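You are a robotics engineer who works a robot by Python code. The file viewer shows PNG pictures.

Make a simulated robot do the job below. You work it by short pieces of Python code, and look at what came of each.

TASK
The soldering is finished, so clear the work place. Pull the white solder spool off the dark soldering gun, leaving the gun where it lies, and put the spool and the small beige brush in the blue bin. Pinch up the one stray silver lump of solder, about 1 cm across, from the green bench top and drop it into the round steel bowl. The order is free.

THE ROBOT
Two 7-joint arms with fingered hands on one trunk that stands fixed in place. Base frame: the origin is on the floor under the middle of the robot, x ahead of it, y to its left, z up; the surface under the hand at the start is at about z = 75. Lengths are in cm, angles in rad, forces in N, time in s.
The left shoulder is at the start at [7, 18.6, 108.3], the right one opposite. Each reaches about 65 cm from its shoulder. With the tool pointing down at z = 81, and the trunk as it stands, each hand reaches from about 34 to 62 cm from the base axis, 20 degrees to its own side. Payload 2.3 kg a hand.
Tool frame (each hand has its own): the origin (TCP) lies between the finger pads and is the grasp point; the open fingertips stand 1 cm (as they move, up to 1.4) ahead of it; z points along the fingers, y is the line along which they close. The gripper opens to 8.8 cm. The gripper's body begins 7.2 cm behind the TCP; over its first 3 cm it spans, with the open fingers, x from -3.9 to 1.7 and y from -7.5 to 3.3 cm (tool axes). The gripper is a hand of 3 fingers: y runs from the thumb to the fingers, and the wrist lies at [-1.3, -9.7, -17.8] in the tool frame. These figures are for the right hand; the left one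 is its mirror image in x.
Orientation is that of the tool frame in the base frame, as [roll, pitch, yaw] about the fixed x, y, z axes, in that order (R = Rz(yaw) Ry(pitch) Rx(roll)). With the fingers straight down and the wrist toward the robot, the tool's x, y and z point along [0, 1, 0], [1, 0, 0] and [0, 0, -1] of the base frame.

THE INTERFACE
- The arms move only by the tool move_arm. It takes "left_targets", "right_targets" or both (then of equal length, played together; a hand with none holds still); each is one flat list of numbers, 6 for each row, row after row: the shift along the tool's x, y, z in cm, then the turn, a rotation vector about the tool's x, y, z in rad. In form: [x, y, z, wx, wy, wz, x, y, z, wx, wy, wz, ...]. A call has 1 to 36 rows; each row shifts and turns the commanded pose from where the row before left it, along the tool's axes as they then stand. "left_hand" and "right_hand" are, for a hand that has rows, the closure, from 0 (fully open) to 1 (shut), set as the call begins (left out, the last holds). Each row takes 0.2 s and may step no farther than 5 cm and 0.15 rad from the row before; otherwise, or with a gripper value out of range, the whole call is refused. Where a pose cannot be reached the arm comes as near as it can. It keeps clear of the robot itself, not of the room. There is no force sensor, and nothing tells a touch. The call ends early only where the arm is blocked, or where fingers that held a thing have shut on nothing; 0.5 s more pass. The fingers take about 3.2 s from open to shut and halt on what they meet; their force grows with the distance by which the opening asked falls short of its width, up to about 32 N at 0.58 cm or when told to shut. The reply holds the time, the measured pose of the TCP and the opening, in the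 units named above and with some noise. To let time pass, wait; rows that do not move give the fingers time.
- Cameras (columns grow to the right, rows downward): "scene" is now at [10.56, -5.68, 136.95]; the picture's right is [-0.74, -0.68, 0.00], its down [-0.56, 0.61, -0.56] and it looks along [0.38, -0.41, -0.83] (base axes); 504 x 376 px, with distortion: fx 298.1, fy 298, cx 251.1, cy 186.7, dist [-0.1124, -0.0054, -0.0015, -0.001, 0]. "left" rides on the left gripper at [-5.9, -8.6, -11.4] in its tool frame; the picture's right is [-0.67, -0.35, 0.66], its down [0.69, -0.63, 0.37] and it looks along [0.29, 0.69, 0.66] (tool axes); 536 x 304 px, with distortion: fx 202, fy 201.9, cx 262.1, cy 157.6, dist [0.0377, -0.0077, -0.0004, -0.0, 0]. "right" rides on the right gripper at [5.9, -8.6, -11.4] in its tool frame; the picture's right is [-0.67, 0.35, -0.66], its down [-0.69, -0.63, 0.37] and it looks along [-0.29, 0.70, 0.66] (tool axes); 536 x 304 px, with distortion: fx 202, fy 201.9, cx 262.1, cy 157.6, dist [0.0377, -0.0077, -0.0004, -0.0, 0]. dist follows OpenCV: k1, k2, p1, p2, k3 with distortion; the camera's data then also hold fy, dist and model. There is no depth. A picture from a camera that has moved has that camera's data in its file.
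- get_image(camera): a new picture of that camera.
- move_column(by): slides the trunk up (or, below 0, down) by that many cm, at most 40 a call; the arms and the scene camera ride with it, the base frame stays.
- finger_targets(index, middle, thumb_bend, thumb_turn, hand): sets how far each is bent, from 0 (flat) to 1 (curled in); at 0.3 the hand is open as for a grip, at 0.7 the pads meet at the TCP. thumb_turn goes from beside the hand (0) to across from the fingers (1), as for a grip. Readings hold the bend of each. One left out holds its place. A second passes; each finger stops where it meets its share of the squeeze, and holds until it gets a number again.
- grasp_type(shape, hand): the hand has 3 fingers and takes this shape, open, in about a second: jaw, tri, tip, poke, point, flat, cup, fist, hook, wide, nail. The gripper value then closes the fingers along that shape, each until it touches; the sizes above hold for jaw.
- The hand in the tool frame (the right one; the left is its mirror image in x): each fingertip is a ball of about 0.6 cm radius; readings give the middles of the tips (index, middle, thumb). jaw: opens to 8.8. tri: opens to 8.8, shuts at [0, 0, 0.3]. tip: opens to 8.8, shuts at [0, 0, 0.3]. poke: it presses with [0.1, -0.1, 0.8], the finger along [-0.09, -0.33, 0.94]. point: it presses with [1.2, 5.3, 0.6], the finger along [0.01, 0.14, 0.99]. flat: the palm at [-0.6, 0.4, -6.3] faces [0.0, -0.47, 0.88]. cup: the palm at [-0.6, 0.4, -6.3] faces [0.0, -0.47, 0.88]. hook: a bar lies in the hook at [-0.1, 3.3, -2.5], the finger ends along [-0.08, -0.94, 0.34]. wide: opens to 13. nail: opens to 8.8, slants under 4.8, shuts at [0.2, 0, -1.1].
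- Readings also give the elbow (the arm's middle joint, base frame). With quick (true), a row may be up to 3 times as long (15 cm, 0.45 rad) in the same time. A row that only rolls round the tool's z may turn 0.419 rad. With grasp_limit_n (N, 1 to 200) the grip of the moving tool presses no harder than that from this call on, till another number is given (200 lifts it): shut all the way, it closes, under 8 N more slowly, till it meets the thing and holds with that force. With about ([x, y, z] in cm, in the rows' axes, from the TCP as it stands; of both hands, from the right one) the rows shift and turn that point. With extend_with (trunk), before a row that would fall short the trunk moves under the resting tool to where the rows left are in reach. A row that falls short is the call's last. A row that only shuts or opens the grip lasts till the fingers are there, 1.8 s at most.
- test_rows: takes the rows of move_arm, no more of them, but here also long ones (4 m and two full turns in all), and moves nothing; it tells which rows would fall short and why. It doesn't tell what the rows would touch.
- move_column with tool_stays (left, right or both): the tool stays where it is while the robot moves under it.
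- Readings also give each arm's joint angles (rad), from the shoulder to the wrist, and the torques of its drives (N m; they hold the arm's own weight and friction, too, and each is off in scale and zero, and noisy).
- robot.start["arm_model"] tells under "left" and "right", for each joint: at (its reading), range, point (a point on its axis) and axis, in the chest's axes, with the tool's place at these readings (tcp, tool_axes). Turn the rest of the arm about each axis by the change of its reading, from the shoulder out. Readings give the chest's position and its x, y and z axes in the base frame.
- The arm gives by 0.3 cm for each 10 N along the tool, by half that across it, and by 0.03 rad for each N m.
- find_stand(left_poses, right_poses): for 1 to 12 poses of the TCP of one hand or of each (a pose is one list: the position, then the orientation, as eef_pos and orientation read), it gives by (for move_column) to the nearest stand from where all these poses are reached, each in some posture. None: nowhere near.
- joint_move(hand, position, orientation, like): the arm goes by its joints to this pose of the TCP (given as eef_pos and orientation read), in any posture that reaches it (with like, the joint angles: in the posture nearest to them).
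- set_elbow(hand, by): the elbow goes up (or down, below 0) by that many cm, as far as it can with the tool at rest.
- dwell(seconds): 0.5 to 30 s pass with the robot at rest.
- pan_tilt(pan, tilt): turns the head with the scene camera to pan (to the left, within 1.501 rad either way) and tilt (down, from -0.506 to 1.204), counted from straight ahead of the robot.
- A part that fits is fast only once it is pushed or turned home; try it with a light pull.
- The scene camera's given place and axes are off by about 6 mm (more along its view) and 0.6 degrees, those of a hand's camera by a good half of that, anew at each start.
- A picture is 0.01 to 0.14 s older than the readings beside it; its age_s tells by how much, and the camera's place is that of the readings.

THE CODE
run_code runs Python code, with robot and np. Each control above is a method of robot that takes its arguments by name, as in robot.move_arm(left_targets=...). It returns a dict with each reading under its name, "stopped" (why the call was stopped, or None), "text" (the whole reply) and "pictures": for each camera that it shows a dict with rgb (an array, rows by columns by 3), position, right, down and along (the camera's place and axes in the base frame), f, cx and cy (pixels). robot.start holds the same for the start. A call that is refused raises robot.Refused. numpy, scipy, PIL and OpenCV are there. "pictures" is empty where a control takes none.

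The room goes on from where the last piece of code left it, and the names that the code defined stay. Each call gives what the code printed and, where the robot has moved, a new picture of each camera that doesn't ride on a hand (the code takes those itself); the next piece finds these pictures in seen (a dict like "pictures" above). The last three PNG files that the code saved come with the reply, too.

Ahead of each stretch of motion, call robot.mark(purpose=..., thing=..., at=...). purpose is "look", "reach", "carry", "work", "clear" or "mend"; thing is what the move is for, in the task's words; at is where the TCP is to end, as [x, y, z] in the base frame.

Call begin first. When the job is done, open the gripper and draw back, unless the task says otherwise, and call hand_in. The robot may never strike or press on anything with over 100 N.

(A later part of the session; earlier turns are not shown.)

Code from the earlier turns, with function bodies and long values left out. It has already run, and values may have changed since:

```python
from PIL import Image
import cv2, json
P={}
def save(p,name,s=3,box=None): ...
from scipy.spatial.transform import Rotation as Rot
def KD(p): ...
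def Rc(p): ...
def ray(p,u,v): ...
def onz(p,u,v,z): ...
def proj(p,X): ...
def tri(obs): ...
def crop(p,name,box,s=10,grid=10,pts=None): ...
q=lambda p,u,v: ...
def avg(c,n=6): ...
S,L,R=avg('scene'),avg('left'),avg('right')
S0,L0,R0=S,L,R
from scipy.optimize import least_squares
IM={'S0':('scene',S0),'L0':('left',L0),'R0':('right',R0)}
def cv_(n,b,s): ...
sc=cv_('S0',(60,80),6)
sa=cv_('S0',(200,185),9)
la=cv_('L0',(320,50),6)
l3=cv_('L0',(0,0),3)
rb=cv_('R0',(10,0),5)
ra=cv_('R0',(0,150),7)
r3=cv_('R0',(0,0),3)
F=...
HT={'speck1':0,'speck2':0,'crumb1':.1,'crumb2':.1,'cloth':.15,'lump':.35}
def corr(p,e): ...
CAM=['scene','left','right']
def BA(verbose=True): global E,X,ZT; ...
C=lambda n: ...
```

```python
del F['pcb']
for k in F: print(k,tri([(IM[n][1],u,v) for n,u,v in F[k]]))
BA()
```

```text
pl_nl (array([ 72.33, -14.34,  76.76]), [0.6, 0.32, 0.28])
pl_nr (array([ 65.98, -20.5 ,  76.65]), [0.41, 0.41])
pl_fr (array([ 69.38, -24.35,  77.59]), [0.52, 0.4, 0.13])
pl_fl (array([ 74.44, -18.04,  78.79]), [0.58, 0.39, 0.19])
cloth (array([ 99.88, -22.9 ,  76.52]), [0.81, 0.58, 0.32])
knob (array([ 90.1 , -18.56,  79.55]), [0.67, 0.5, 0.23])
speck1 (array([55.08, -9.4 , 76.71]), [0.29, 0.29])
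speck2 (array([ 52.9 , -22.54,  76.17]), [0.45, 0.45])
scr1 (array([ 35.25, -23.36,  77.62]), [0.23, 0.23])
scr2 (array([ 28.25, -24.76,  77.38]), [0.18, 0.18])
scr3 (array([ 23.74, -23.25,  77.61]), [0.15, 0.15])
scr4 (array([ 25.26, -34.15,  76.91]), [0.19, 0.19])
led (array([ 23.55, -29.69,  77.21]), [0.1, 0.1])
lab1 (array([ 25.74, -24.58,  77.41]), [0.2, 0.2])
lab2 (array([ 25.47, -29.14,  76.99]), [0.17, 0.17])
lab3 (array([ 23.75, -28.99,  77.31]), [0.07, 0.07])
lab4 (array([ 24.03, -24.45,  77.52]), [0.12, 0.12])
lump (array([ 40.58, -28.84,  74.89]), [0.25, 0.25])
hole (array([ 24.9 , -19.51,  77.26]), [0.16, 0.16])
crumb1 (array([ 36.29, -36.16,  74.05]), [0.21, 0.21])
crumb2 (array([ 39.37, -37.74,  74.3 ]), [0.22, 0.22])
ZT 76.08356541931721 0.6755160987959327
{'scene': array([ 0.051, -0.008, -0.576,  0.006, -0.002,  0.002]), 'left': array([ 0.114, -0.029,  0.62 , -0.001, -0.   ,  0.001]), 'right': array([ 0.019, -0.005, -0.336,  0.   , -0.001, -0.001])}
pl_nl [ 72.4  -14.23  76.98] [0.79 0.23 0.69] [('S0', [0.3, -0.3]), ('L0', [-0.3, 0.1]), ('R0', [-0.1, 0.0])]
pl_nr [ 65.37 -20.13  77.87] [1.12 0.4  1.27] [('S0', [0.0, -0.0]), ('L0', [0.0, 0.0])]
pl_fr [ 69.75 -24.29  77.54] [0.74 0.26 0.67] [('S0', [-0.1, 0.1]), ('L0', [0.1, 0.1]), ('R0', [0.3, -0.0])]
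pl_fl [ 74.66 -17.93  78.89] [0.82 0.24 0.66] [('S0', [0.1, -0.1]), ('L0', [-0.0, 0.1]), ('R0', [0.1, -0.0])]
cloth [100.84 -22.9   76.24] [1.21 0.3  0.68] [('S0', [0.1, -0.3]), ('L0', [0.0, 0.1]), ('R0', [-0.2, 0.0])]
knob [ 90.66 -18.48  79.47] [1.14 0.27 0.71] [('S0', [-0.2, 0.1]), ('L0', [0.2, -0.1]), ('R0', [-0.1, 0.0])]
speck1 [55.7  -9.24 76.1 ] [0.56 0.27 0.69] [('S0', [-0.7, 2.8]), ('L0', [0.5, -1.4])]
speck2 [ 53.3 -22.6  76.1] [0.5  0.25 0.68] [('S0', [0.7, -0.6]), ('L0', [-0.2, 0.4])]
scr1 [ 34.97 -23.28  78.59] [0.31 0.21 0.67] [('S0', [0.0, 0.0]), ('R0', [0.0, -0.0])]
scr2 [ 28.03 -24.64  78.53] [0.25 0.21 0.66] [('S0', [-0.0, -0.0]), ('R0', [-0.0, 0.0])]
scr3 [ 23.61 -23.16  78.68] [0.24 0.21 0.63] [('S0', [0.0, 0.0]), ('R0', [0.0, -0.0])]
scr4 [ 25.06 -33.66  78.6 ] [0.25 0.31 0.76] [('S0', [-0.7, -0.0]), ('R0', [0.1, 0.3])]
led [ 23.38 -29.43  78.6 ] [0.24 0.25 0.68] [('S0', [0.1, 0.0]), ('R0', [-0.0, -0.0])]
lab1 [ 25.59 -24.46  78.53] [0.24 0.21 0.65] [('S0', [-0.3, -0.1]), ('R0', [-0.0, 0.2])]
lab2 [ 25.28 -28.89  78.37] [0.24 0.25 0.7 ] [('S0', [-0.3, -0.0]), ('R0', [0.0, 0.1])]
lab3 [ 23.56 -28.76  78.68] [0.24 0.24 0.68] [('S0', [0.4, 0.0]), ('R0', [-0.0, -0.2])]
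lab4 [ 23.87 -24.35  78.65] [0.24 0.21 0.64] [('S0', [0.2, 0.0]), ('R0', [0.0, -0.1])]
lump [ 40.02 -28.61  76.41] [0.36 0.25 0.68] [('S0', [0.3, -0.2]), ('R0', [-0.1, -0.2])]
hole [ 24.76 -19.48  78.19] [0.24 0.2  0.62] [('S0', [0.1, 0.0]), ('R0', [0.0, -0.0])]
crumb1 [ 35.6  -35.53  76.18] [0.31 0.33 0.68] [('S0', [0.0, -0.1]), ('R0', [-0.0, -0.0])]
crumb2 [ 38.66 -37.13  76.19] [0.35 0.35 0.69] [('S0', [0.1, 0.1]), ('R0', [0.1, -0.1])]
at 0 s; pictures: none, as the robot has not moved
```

```python
del F['speck1']; BA(False)
def ortho(p,z,x0,x1,y0,y1,s=30,g=2):
    # picture: up=+x, right=-y
    xs=x1-(np.arange(int((x1-x0)*s))+.5)/s; ys=y1-(np.arange(int((y1-y0)*s))+.5)/s
    XX,YY=np.meshgrid(xs,ys,indexing='ij');W=np.stack([XX,YY,np.full_like(XX,z)],-1)
    Y=(W-p['position'])@Rc(p);a=Y[...,0]/Y[...,2];b=Y[...,1]/Y[...,2];k1,k2,p1,p2,_=p['dist'];r2=a*a+b*b;f=1+k1*r2+k2*r2*r2
    u=p['f']*(a*f+2*p1*a*b+p2*(r2+2*a*a))+p['cx'];v=p['fy']*(b*f+p1*(r2+2*b*b)+2*p2*a*b)+p['cy']
    u[(Y[...,2]<=0)|(r2>3.5)]=-10
    im=cv2.remap(np.asarray(p['rgb']).astype(np.uint8),u.astype(np.float32),v.astype(np.float32),cv2.INTER_CUBIC)
    im=(255*(im/255.)**.75).astype(np.uint8)
    gx=np.arange(np.ceil(x0/g)*g,x1,g);gy=np.arange(np.ceil(y0/g)*g,y1,g)
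    for x in gx:
        cv2.putText(im,'%g'%x,(2,int((x1-x)*s)+4),0,.4,(255,255,0),1)
        for y in gy: cv2.circle(im,(int((y1-y)*s),int((x1-x)*s)),1,(255,255,0),-1)
    for y in gy: cv2.putText(im,'%g'%y,(int((y1-y)*s)-14,12),0,.4,(255,255,0),1)
    return im
Image.fromarray(np.hstack([ortho(C(n),78,18,44,-38,-14) for n in['S0','R0']])).save('a.png')
for k,o in {'fr':[sc(613,839),la(772,720),rb(595,467)],'nr':[sc(584,1110),la(792,1166),rb(97,358)],'fl':[sc(256,851),la(175,719),rb(579,150)],'nl':[sc(197,1108),la(146,1044)]}.items(): print(k,tri([(C(n),u,v) for n,u,v in o]))
Image.fromarray(np.hstack([ortho(C(n),81.5,32,58,-18,6,22) for n in['S0','L0','R0']])).save('b.png')
Image.fromarray(np.hstack([ortho(C(n),79.5,49,65,-31,-15,32) for n in['S0','L0','R0']])).save('c.png')
```

```text
ZT 76.06449574223096 0.6389183899566059
{'scene': array([ 0.169, -0.024, -0.122,  0.008, -0.003,  0.002]), 'left': array([ 0.016,  0.027,  0.404, -0.001,  0.   ,  0.003]), 'right': array([ 0.038,  0.012, -0.157, -0.   , -0.001, -0.002])}
fr (array([ 44.41, -14.68,  81.25]), [0.24, 0.21, 0.18])
nr (array([37.42, -7.71, 80.98]), [0.17, 0.16, 0.15])
fl (array([54.28, -5.19, 80.52]), [0.12, 0.17, 0.18])
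nl (array([46.51,  1.6 , 81.67]), [0.07, 0.07])
at 0 s; pictures: a.png, b.png, c.png
```

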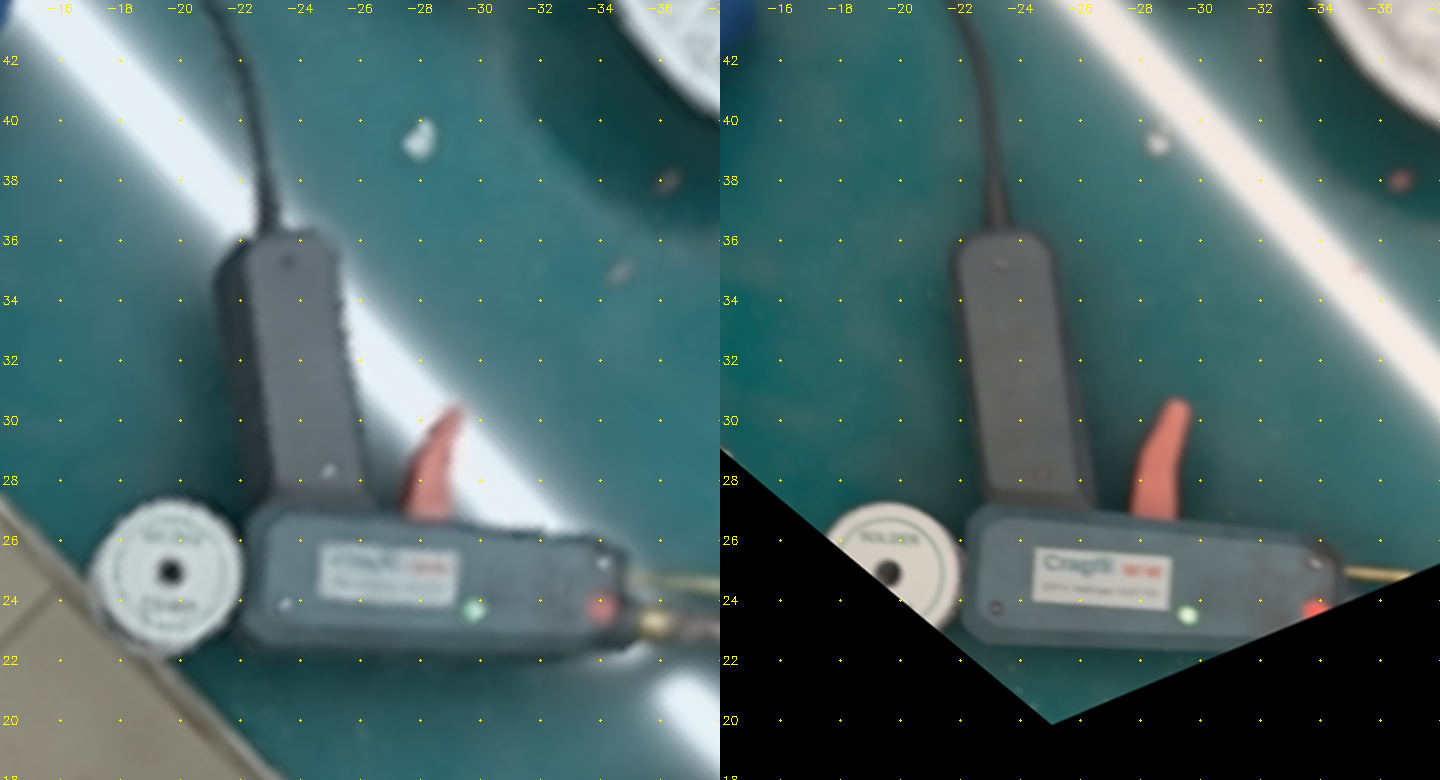

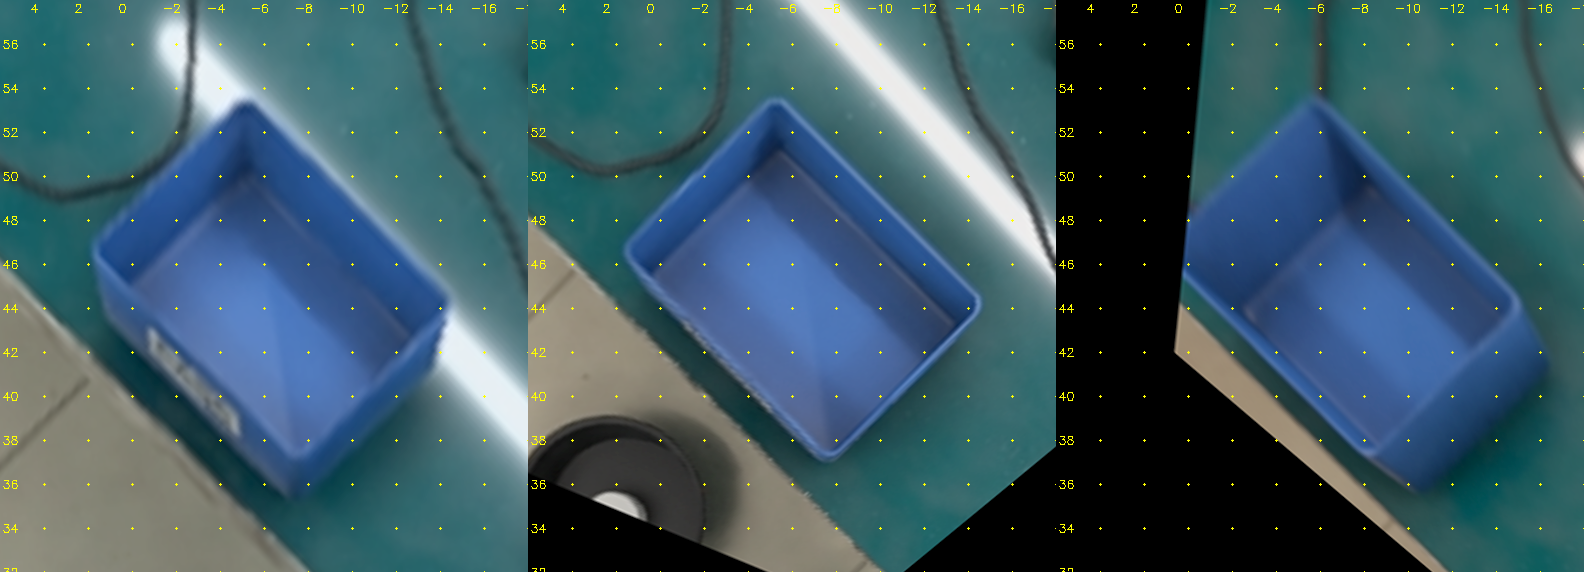

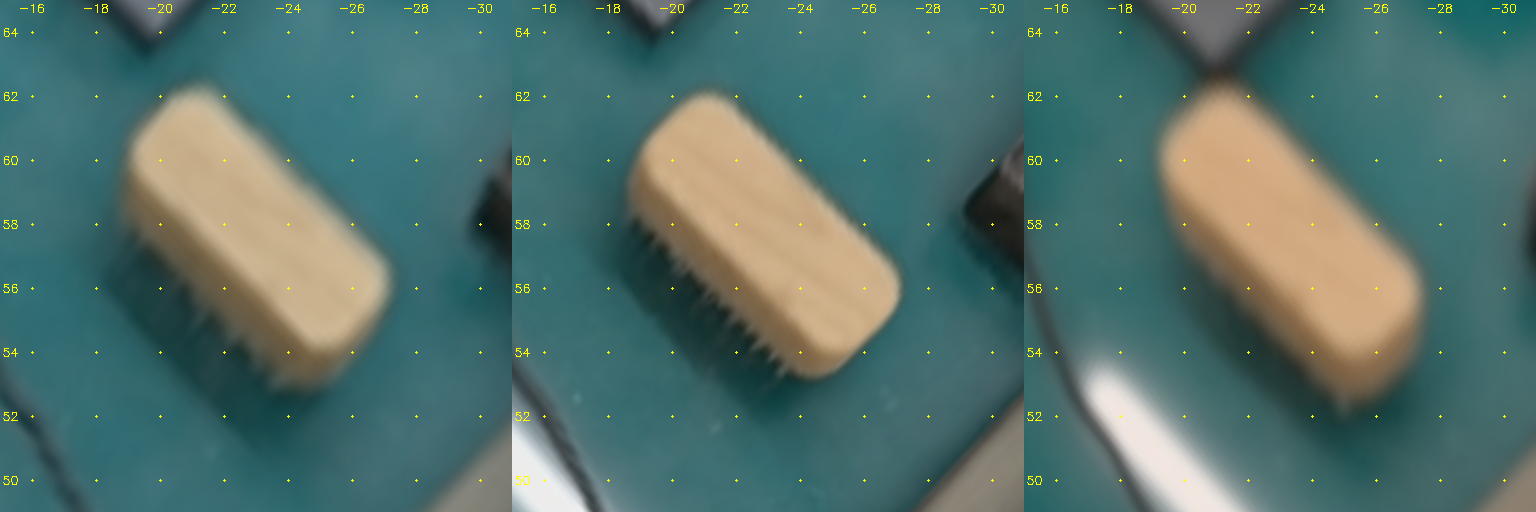

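```python
from scipy.spatial.transform import Slerp
from scipy.interpolate import CubicSpline, PchipInterpolator
def ori(yaw,lean=0,side=0):
    # yaw (deg): heading of tool y; lean>0: fingers point forward along tool y; side: turn about tool y
    a=np.radians(yaw);y=np.array([np.cos(a),np.sin(a),0]);z=np.array([0,0,-1.]);x=np.cross(y,z)
    return Rot.from_matrix(np.array([x,y,z]).T)*Rot.from_rotvec([0,np.radians(side),0])*Rot.from_rotvec([-np.radians(lean),0,0])
def pose(r,h): return np.array(r[h+'_eef_pos'],float),Rot.from_euler('xyz',r[h+'_orientation'])
CMD={h:pose(robot.start,h) for h in['left','right']}
def torows(p0,seq):
    p,Rr=p0;rows=[]
    for q,Q in seq:
        rows.append(np.r_[Rr.inv().apply(np.array(q)-p),(Rr.inv()*Q).as_rotvec()]);p,Rr=np.array(q,float),Q
    return np.array(rows)
def path(p0,wps,step=3.0,rs=.12,n=None,ease=True):
    ps=np.array([p0[0]]+[np.array(w[0],float) for w in wps]);Rs=Rot.concatenate([p0[1]]+[w[1] for w in wps])
    d=np.array([max(np.linalg.norm(ps[i+1]-ps[i])/step,(Rs[i].inv()*Rs[i+1]).magnitude()/rs,1e-3) for i in range(len(wps))])
    t=np.r_[0,np.cumsum(d)]
    if n is None: n=max(1,int(np.ceil(t[-1]*(1.25 if ease else 1))))
    u=np.arange(1,n+1)/n
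    if ease: u=.5*u+.5*(3*u*u-2*u**3)
    u=np.clip(u*t[-1],0,t[-1]);f=PchipInterpolator(t,ps);sl=Slerp(t,Rs)
    return [(f(x),sl(x)) for x in u]
def test(**k):
    a={h+'_targets':torows(CMD[h],s).ravel().tolist() for h,s in k.items()}
    r=robot.test_rows(**a);print(r['text']);return r
LOG=[]
def show(r,hs=('left','right')):
    print('t',r['t'],'stopped',r['stopped'],'chest',r.get('chest position'))
    for h in hs:
        p,Q=pose(r,h);print(h,p,'err',(p-CMD[h][0]).round(2),(CMD[h][1].inv()*Q).as_rotvec().round(3),'open',r[h+'_opening'],'elbow',r[h+'_elbow'],'\n  tips',r[h+'_fingertips'],r[h+'_bend'],'\n  q',r[h+'_joint angles'],'tau',r[h+'_joint torques'])
def go(left=None,right=None,**kw):
    global last
    a={}
    for h,s in(('left',left),('right',right)):
        if s is not None: a[h+'_targets']=torows(CMD[h],s).ravel().round(5).tolist()
    r=robot.move_arm(**a,**kw);last=r;LOG.append(r)
    for h,s in(('left',left),('right',right)):
        if s is not None: CMD[h]=(np.array(s[-1][0],float),s[-1][1]) if not r['stopped'] else pose(r,h)
    if r['stopped']: print(r['text'])
    show(r,[h for h,s in(('left',left),('right',right)) if s is not None]);return r
for yaw in [0,-15,-25]:
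    print('L',yaw);r=test(left=path(CMD['left'],[([24.8,-19.5,86],ori(yaw)),([24.8,-19.5,77],ori(yaw))]))
for yaw in [30,60,90]:
    print('R',yaw);r=test(right=path(CMD['right'],[([24.7,-27,86],ori(yaw,10)),([24.7,-26.5,79],ori(yaw,10))]))
print({k:v for k,v in r.items()})
```

```text
L 0
left hand would fall short: row 8, 9, 10, 11, 12, 13, 17 (row 8: joint 2 at its end (1 is at the shoulder); short by 2.0 cm and 0.0 rad; no clear posture reaches the last pose from here; it does with the tool turned by [-0.367, 0.367, 0.0] rad about the base axes; with extend_with the robot looks for a place from which the rows are in reach)
left fingertips at the last pose, as now bent (base frame): [[29.7, -19.9, 76.8], [29.8, -18.5, 76.7], [19.8, -19.4, 76.9]]
L -15
left hand would fall short: row 9, 10, 11, 12, 14, 15 (row 9: joint 2 at its end (1 is at the shoulder); short by 2.8 cm and 0.017 rad; no clear posture reaches the last pose from here; it does with the tool turned by [-0.506, 0.14, 0.0] rad about the base axes; with extend_with the robot looks for a place from which the rows are in reach)
left fingertips at the last pose, as now bent (base frame): [[29.3, -21.2, 76.8], [29.8, -19.8, 76.7], [19.9, -18.1, 76.9]]
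L -25
left hand would fall short: row 9, 10, 11, 12, 14 (row 9: joint 2 at its end (1 is at the shoulder); short by 1.0 cm and 0.017 rad; no clear posture reaches the last pose from here; it does with the tool turned by [-0.244, -0.087, 0.0] rad about the base axes; with extend_with the robot looks for a place from which the rows are in reach)
left fingertips at the last pose, as now bent (base frame): [[29.0, -21.9, 76.8], [29.7, -20.7, 76.7], [20.2, -17.3, 76.9]]
R 30
right hand would fall short: row 4, 5, 6 (row 4: joint 4 at its end (1 is at the shoulder); short by 1.0 cm and 0.017 rad; another posture of the arm reaches the last pose; with extend_with the robot looks for a place from which the rows are in reach)
right fingertips at the last pose, as now bent (base frame): [[28.5, -23.5, 79.7], [29.3, -24.7, 79.6], [20.2, -28.8, 78.0]]
R 60
every row is in reach
right fingertips at the last pose, as now bent (base frame): [[26.5, -21.9, 79.7], [27.8, -22.5, 79.6], [22.0, -30.6, 78.1]]
R 90
every row is in reach
right fingertips at the last pose, as now bent (base frame): [[24.0, -21.5, 79.7], [25.4, -21.4, 79.6], [24.5, -31.3, 78.1]]
{'stopped': None, 'text': 'every row is in reach\nright fingertips at the last pose, as now bent (base frame): [[24.0, -21.5, 79.7], [25.4, -21.4, 79.6], [24.5, -31.3, 78.1]]', 'every row is in reach': '', 'right fingertips at the last pose, as now bent (base frame)': [[24.0, -21.5, 79.7], [25.4, -21.4, 79.6], [24.5, -31.3, 78.1]], 'pictures': {}}
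at 0 s; pictures: scene
```

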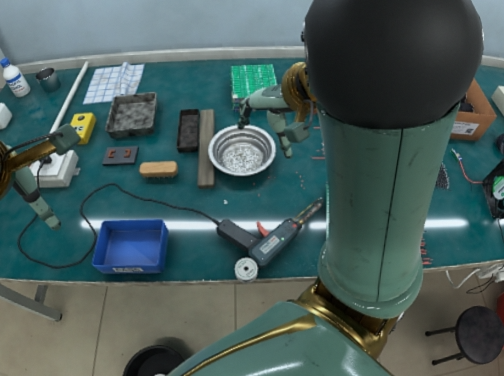

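```python
AM=robot.start['arm_model']
def fk(h,q,dz=0):
    m=AM[h];Rr=np.eye(3);t=np.zeros(3);pts=[]
    for i in range(7):
        p=np.array(m['point'][i]);a=np.array(m['axis'][i]);a=a/np.linalg.norm(a)
        pts.append(Rr@p+t);Ri=cv2.Rodrigues(a*(q[i]-m['at'][i]))[0]
        t=Rr@(p-Ri@p)+t;Rr=Rr@Ri
    Cc=np.array(robot.start['chest axes']).T;c=np.array(robot.start['chest position'])+[0,0,dz]
    return Cc@(Rr@np.array(m['tcp'])+t)+c,Rot.from_matrix(Cc@Rr@np.array(m['tool_axes']).T),np.array(pts)@Cc.T+c
print(fk('left',AM['left']['at'])[0])
def ok(h,seq,p0=None):
    r=robot.test_rows(**{h+'_targets':torows(CMD[h],seq).ravel().tolist()});return r['text'].split('\n')[0]
for yaw in [-10,-20,-30,-40]:
  for side in [0,-10,-20]:
    for lean in [0,-10]:
        Q=ori(yaw,lean,side)
        a=ok('left',path(CMD['left'],[([24.8,-19.5,84],Q),([24.8,-19.5,77],Q)]))
        f=robot.find_stand(left_poses=[[24.8,-19.5,z]+Q.as_euler('xyz').tolist() for z in(77,82)])['text']
        print(yaw,side,lean,Q.apply([0,0,1]).round(2),a[:150],'|',f[:60])
```

```text
[ 42.185592  -0.758144 106.999974]
-10 0 0 [ 0.  0. -1.] left hand would fall short: row 9, 10, 11, 12, 13, 17 (row 9: joint 2 at its end (1 is at the shoulder); short by 2.9 cm and 0.017 rad; no clear postu | by: None
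-10 0 -10 [-0.17  0.03 -0.98] left hand would fall short: row 9, 10, 11, 12, 13, 15 (row 9: joint 2 at its end (1 is at the shoulder); short by 1.9 cm and 0.017 rad; no clear postu | by: None
-10 -10 0 [-0.03 -0.17 -0.98] left hand would fall short: row 10, 11, 12, 13 (row 10: joint 2 at its end (1 is at the shoulder); short by 2.6 cm and 0.017 rad; no clear posture rea | by: None
-10 -10 -10 [-0.2  -0.14 -0.97] left hand would fall short: row 10, 11, 12 (row 10: joint 2 at its end (1 is at the shoulder); short by 0.6 cm and 0.0 rad; no clear posture reaches t | by: None
-10 -20 0 [-0.06 -0.34 -0.94] every row is in reach | by: -10.0
-10 -20 -10 [-0.23 -0.3  -0.93] every row is in reach | by: 0.0
-20 0 0 [ 0.  0. -1.] left hand would fall short: row 9, 10, 11, 12, 13, 15 (row 9: joint 2 at its end (1 is at the shoulder); short by 0.8 cm and 0.0 rad; no clear posture | by: None
-20 0 -10 [-0.16  0.06 -0.98] left hand would fall short: row 9, 10, 11, 12, 13, 15 (row 9: joint 2 at its end (1 is at the shoulder); short by 0.8 cm and 0.017 rad; no clear postu | by: None
-20 -10 0 [-0.06 -0.16 -0.98] left hand would fall short: row 11, 12 (row 11: joint 2 at its end (1 is at the shoulder); short by 1.6 cm and 0.017 rad; no clear posture reaches the | by: None
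-20 -10 -10 [-0.22 -0.1  -0.97] left hand would fall short: row 12 (row 12: joint 2 at its end (1 is at the shoulder); short by 2.4 cm and 0.035 rad; the last pose is in reach with t | by: None
-20 -20 0 [-0.12 -0.32 -0.94] every row is in reach | by: 0.0
-20 -20 -10 [-0.28 -0.26 -0.93] every row is in reach | by: 0.0
-30 0 0 [ 0.  0. -1.] left hand would fall short: row 10, 11, 12, 13 (row 10: joint 2 at its end (1 is at the shoulder); short by 1.4 cm and 0.017 rad; no clear posture rea | by: None
-30 0 -10 [-0.15  0.09 -0.98] left hand would fall short: row 10, 11, 12, 13 (row 10: joint 2 at its end (1 is at the shoulder); short by 1.7 cm and 0.035 rad; no clear posture rea | by: None
-30 -10 0 [-0.09 -0.15 -0.98] every row is in reach | by: 0.0
-30 -10 -10 [-0.24 -0.06 -0.97] every row is in reach | by: 0.0
-30 -20 0 [-0.17 -0.3  -0.94] every row is in reach | by: 0.0
-30 -20 -10 [-0.32 -0.2  -0.93] every row is in reach | by: 0.0
-40 0 0 [ 0.  0. -1.] left hand would fall short: row 11, 12 (row 11: joint 2 at its end (1 is at the shoulder); short by 0.8 cm and 0.017 rad; the last pose is in reach wi | by: None
-40 0 -10 [-0.13  0.11 -0.98] left hand would fall short: row 11, 12, 13 (row 11: joint 2 at its end (1 is at the shoulder); short by 2.5 cm and 0.052 rad; no clear posture reaches | by: None
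-40 -10 0 [-0.11 -0.13 -0.98] every row is in reach | by: 0.0
-40 -10 -10 [-0.24 -0.02 -0.97] every row is in reach | by: 0.0
-40 -20 0 [-0.22 -0.26 -0.94] every row is in reach | by: 0.0
-40 -20 -10 [-0.35 -0.15 -0.93] every row is in reach | by: 0.0
at 0 s; pictures: scene
```

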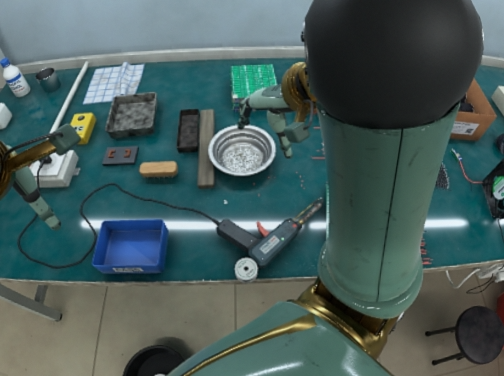

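```python
from scipy.spatial import cKDTree
def box(a,b,s=.6): return np.stack(np.meshgrid(*[np.linspace(a[i],b[i],int((b[i]-a[i])/s)+2) for i in range(3)]),-1).reshape(-1,3)
def handpts(h,p,Q,op):
    pts=np.vstack([box([-2.4,-max(4.6,op/2+1.3),-10.9],[2,3.5+op*.31,-1.5]),box([-1.6,-op/2-1.8,-1.5],[1.2,op/2+2,.9]),box([-3.9,-7.5,-10.2],[1.7,3.3,-7.2]),box([3.9,-10.8,-14.5],[8,-6.6,-10]),box([-5.8,-14,-22],[3.2,-3,-10.2])])
    if h=='left': pts[:,0]*=-1
    return Q.apply(pts)+p
for yaw,side in [(-20,-20),(-20,-17),(-22,-15),(-25,-15),(-15,-20)]:
    Q=ori(yaw,0,side);s=path(CMD['left'],[([24.8,-19.5,84],Q)]);s+=path(s[-1],[([24.8,-19.5,76.5],Q)]);s+=path(s[-1],[([24.8,-19.5,82],Q)]);s+=path(s[-1],[([32,-14,86],ori(-10,0,side)),([42.5,-7.6,86],ori(0,0,side)),([42.5,-7.6,77],ori(0,0,side))],step=4)
    print(yaw,side,len(s),ok('left',s)[:200])
    for ry,rl in[(75,5),(85,8)]:
        d=cKDTree(handpts('right',[24.8,-26.5,79],ori(ry,rl),0));print('  gap',[d.query(handpts('left',[24.8,-19.5,z],Q,7))[0].min().round(1) for z in(77,80,84)])
```

```text
-20 -20 32 every row is in reach
  gap [np.float64(2.1), np.float64(1.8), np.float64(1.8)]
  gap [np.float64(2.0), np.float64(1.6), np.float64(1.7)]
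-20 -17 32 every row is in reach
  gap [np.float64(2.0), np.float64(1.7), np.float64(1.9)]
  gap [np.float64(1.9), np.float64(1.5), np.float64(1.7)]
-22 -15 32 every row is in reach
  gap [np.float64(1.8), np.float64(1.4), np.float64(1.7)]
  gap [np.float64(1.6), np.float64(1.3), np.float64(1.6)]
-25 -15 32 every row is in reach
  gap [np.float64(1.6), np.float64(1.2), np.float64(1.5)]
  gap [np.float64(1.4), np.float64(1.1), np.float64(1.4)]
-15 -20 32 every row is in reach
  gap [np.float64(2.5), np.float64(2.1), np.float64(2.2)]
  gap [np.float64(2.3), np.float64(1.9), np.float64(2.0)]
at 0 s; pictures: scene
```

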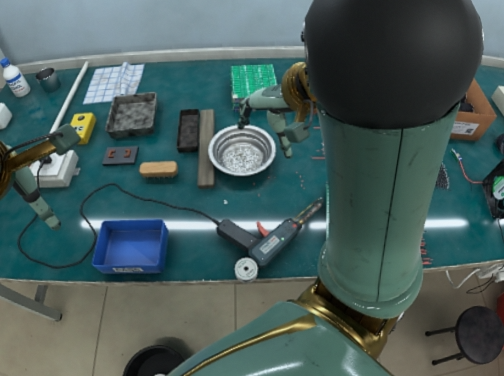

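```python
QL=ori(-20,0,-17);QR=ori(75,5)
sl=path(CMD['left'],[([25.3,-18.5,84.5],QL)],n=16);sr=path(CMD['right'],[([24.9,-27.0,84.5],QR)],n=16)
r=test(left=sl,right=sr)
if 'short' not in r['text']:
    robot.mark(purpose='reach',thing='white solder spool (left hand) and dark soldering gun (right hand steadies it)',at=[25.3,-18.5,84.5])
    go(left=sl,right=sr,left_hand=.2,right_hand=1.0)
    def snap(i,cams=('scene','left','right'),n=5):
        for c in cams: IM[c[0].upper()+str(i)]=(c,avg(c,n))
    snap(1)
    save(IM['S1'][1],'a.png');save(IM['L1'][1],'b.png');save(IM['R1'][1],'c.png')
```

```text
every row is in reach
left fingertips at the last pose, as now bent (base frame): [[29.7, -20.5, 84.4], [30.2, -19.3, 83.9], [20.5, -16.7, 84.3]]
right fingertips at the last pose, as now bent (base frame): [[25.5, -22.0, 84.8], [26.9, -22.3, 84.7], [23.4, -31.7, 84.0]]
t 4.5 stopped None chest [0.35, -0.3, 108.24]
left [ 25.38 -18.33  84.43] err [ 0.08  0.17 -0.07] [-0.003  0.005 -0.004] open 6.97 elbow [26.94, 7.6, 111.03] 
  tips [[-0.57, 4.01, 0.34], [0.91, 4.12, 0.27], [-0.03, -4.07, 0.32]] [0.38, 0.38, 0.38, 0.98] 
  q [1.763, -0.408, 1.169, 1.843, 0.834, 1.145, -0.817] tau [4.14, 0.58, 2.91, -0.25, -0.3, 0.11, 0.03]
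right [ 24.76 -26.81  84.54] err [-0.14  0.19  0.04] [ 0.005  0.    -0.003] open 0.01 elbow [22.5, -29.18, 121.31] 
  tips [[0.56, -0.04, 0.33], [-0.91, 0.13, 0.33], [-0.08, -0.68, 0.15]] [0.71, 0.72, 0.69, 1.0] 
  q [2.346, 0.419, -0.752, 2.124, -2.089, 1.059, 0.002] tau [3.11, -1.99, -0.27, -0.97, -0.08, 0.43, 0.01]
at 4 s; pictures: scene, a.png, b.png, c.png
```

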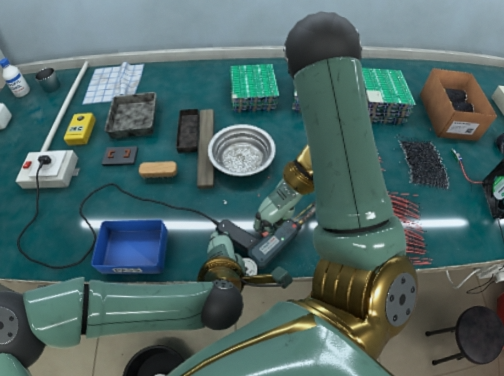

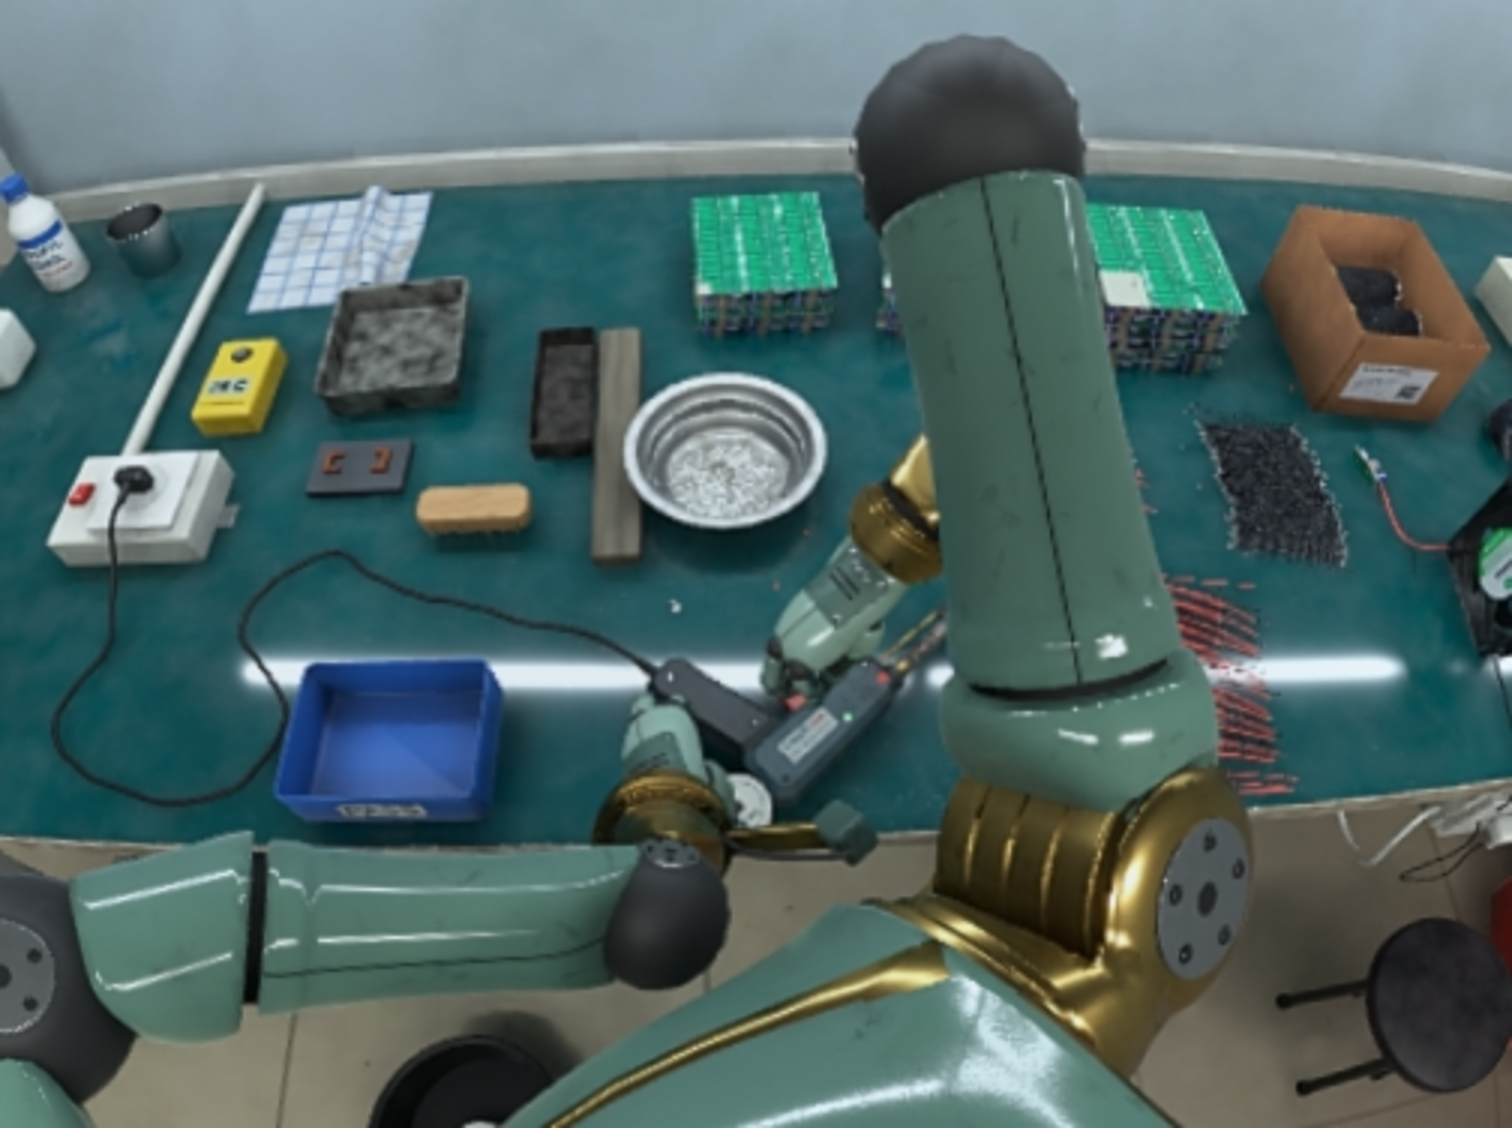

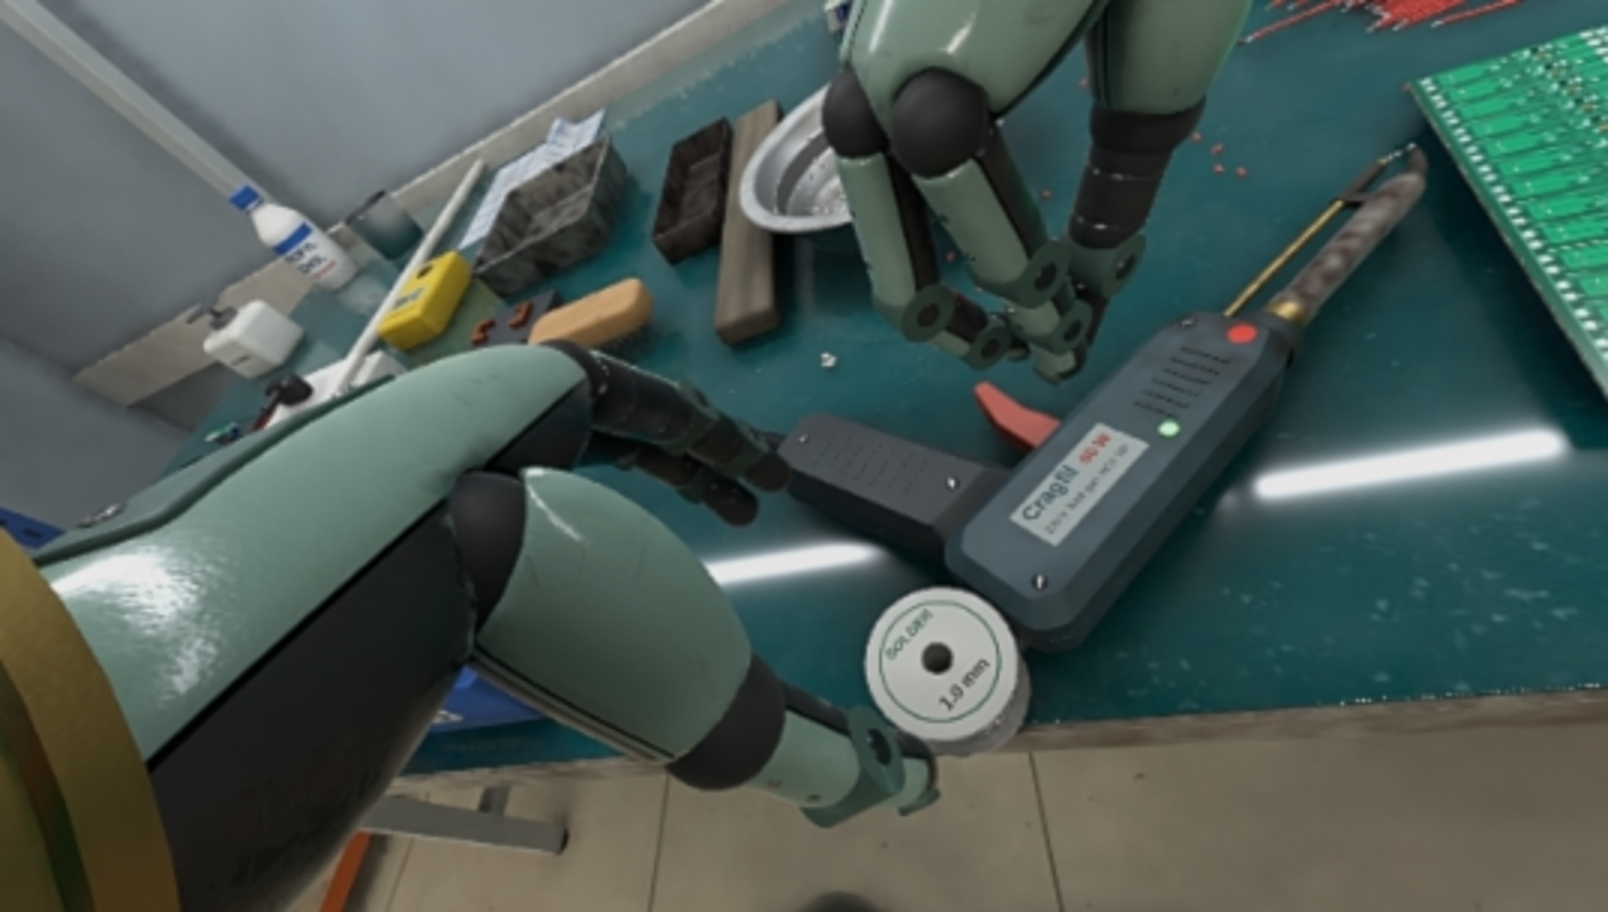

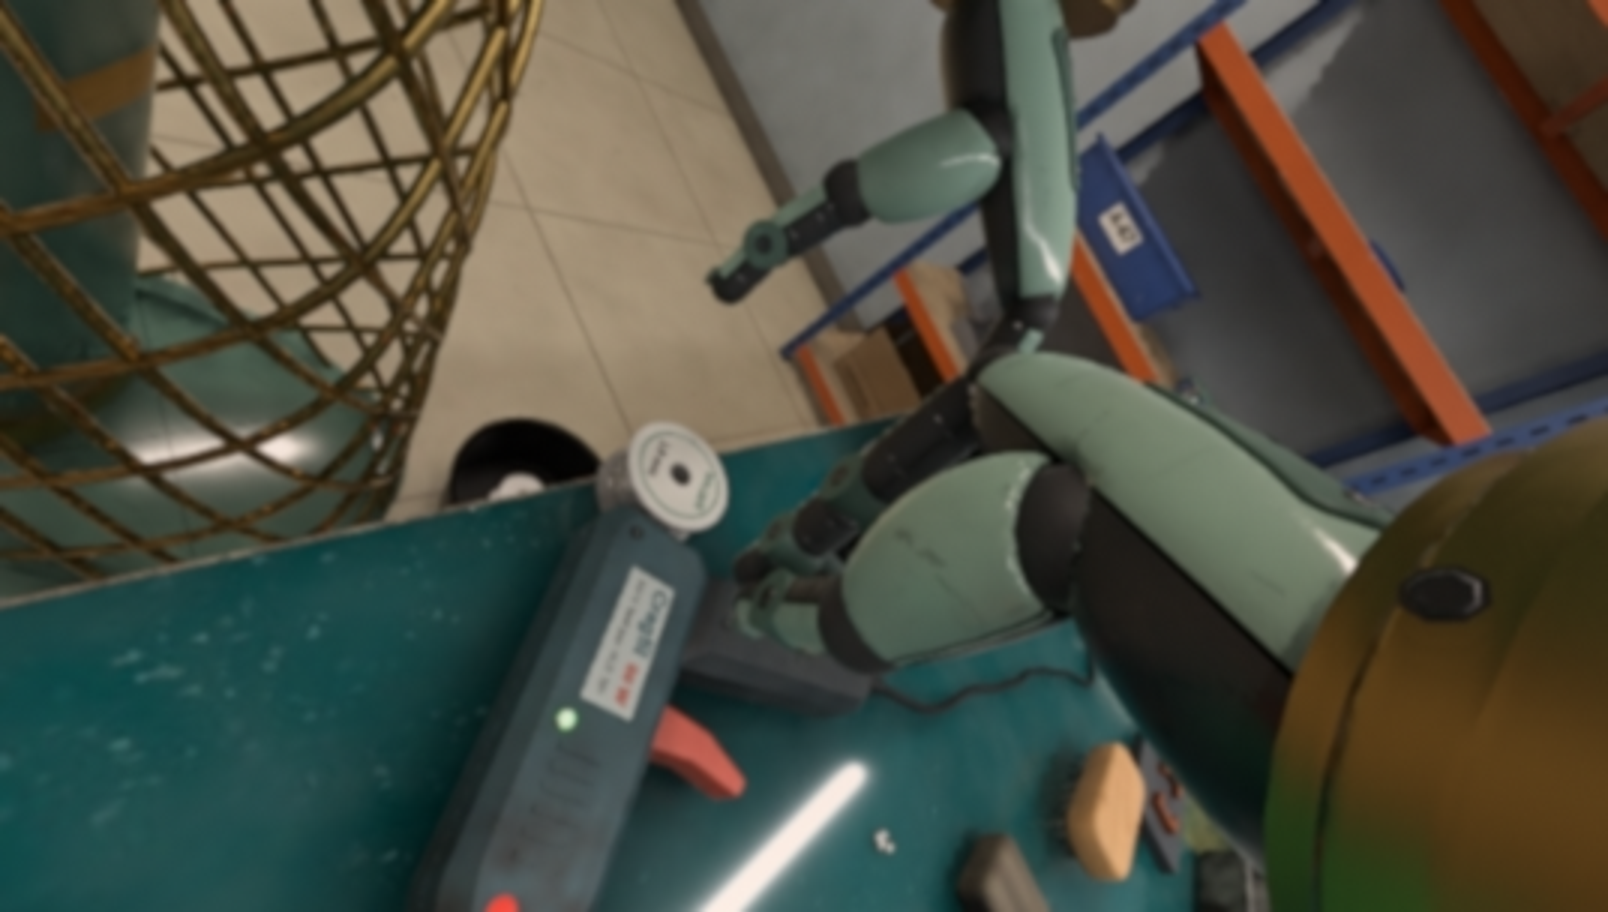

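```python
crop(IM['L1'][1],'a.png',(255,90,435,260),7);crop(IM['R1'][1],'b.png',(160,130,320,304),7)
```

```text
at 4 s; pictures: a.png, b.png
```

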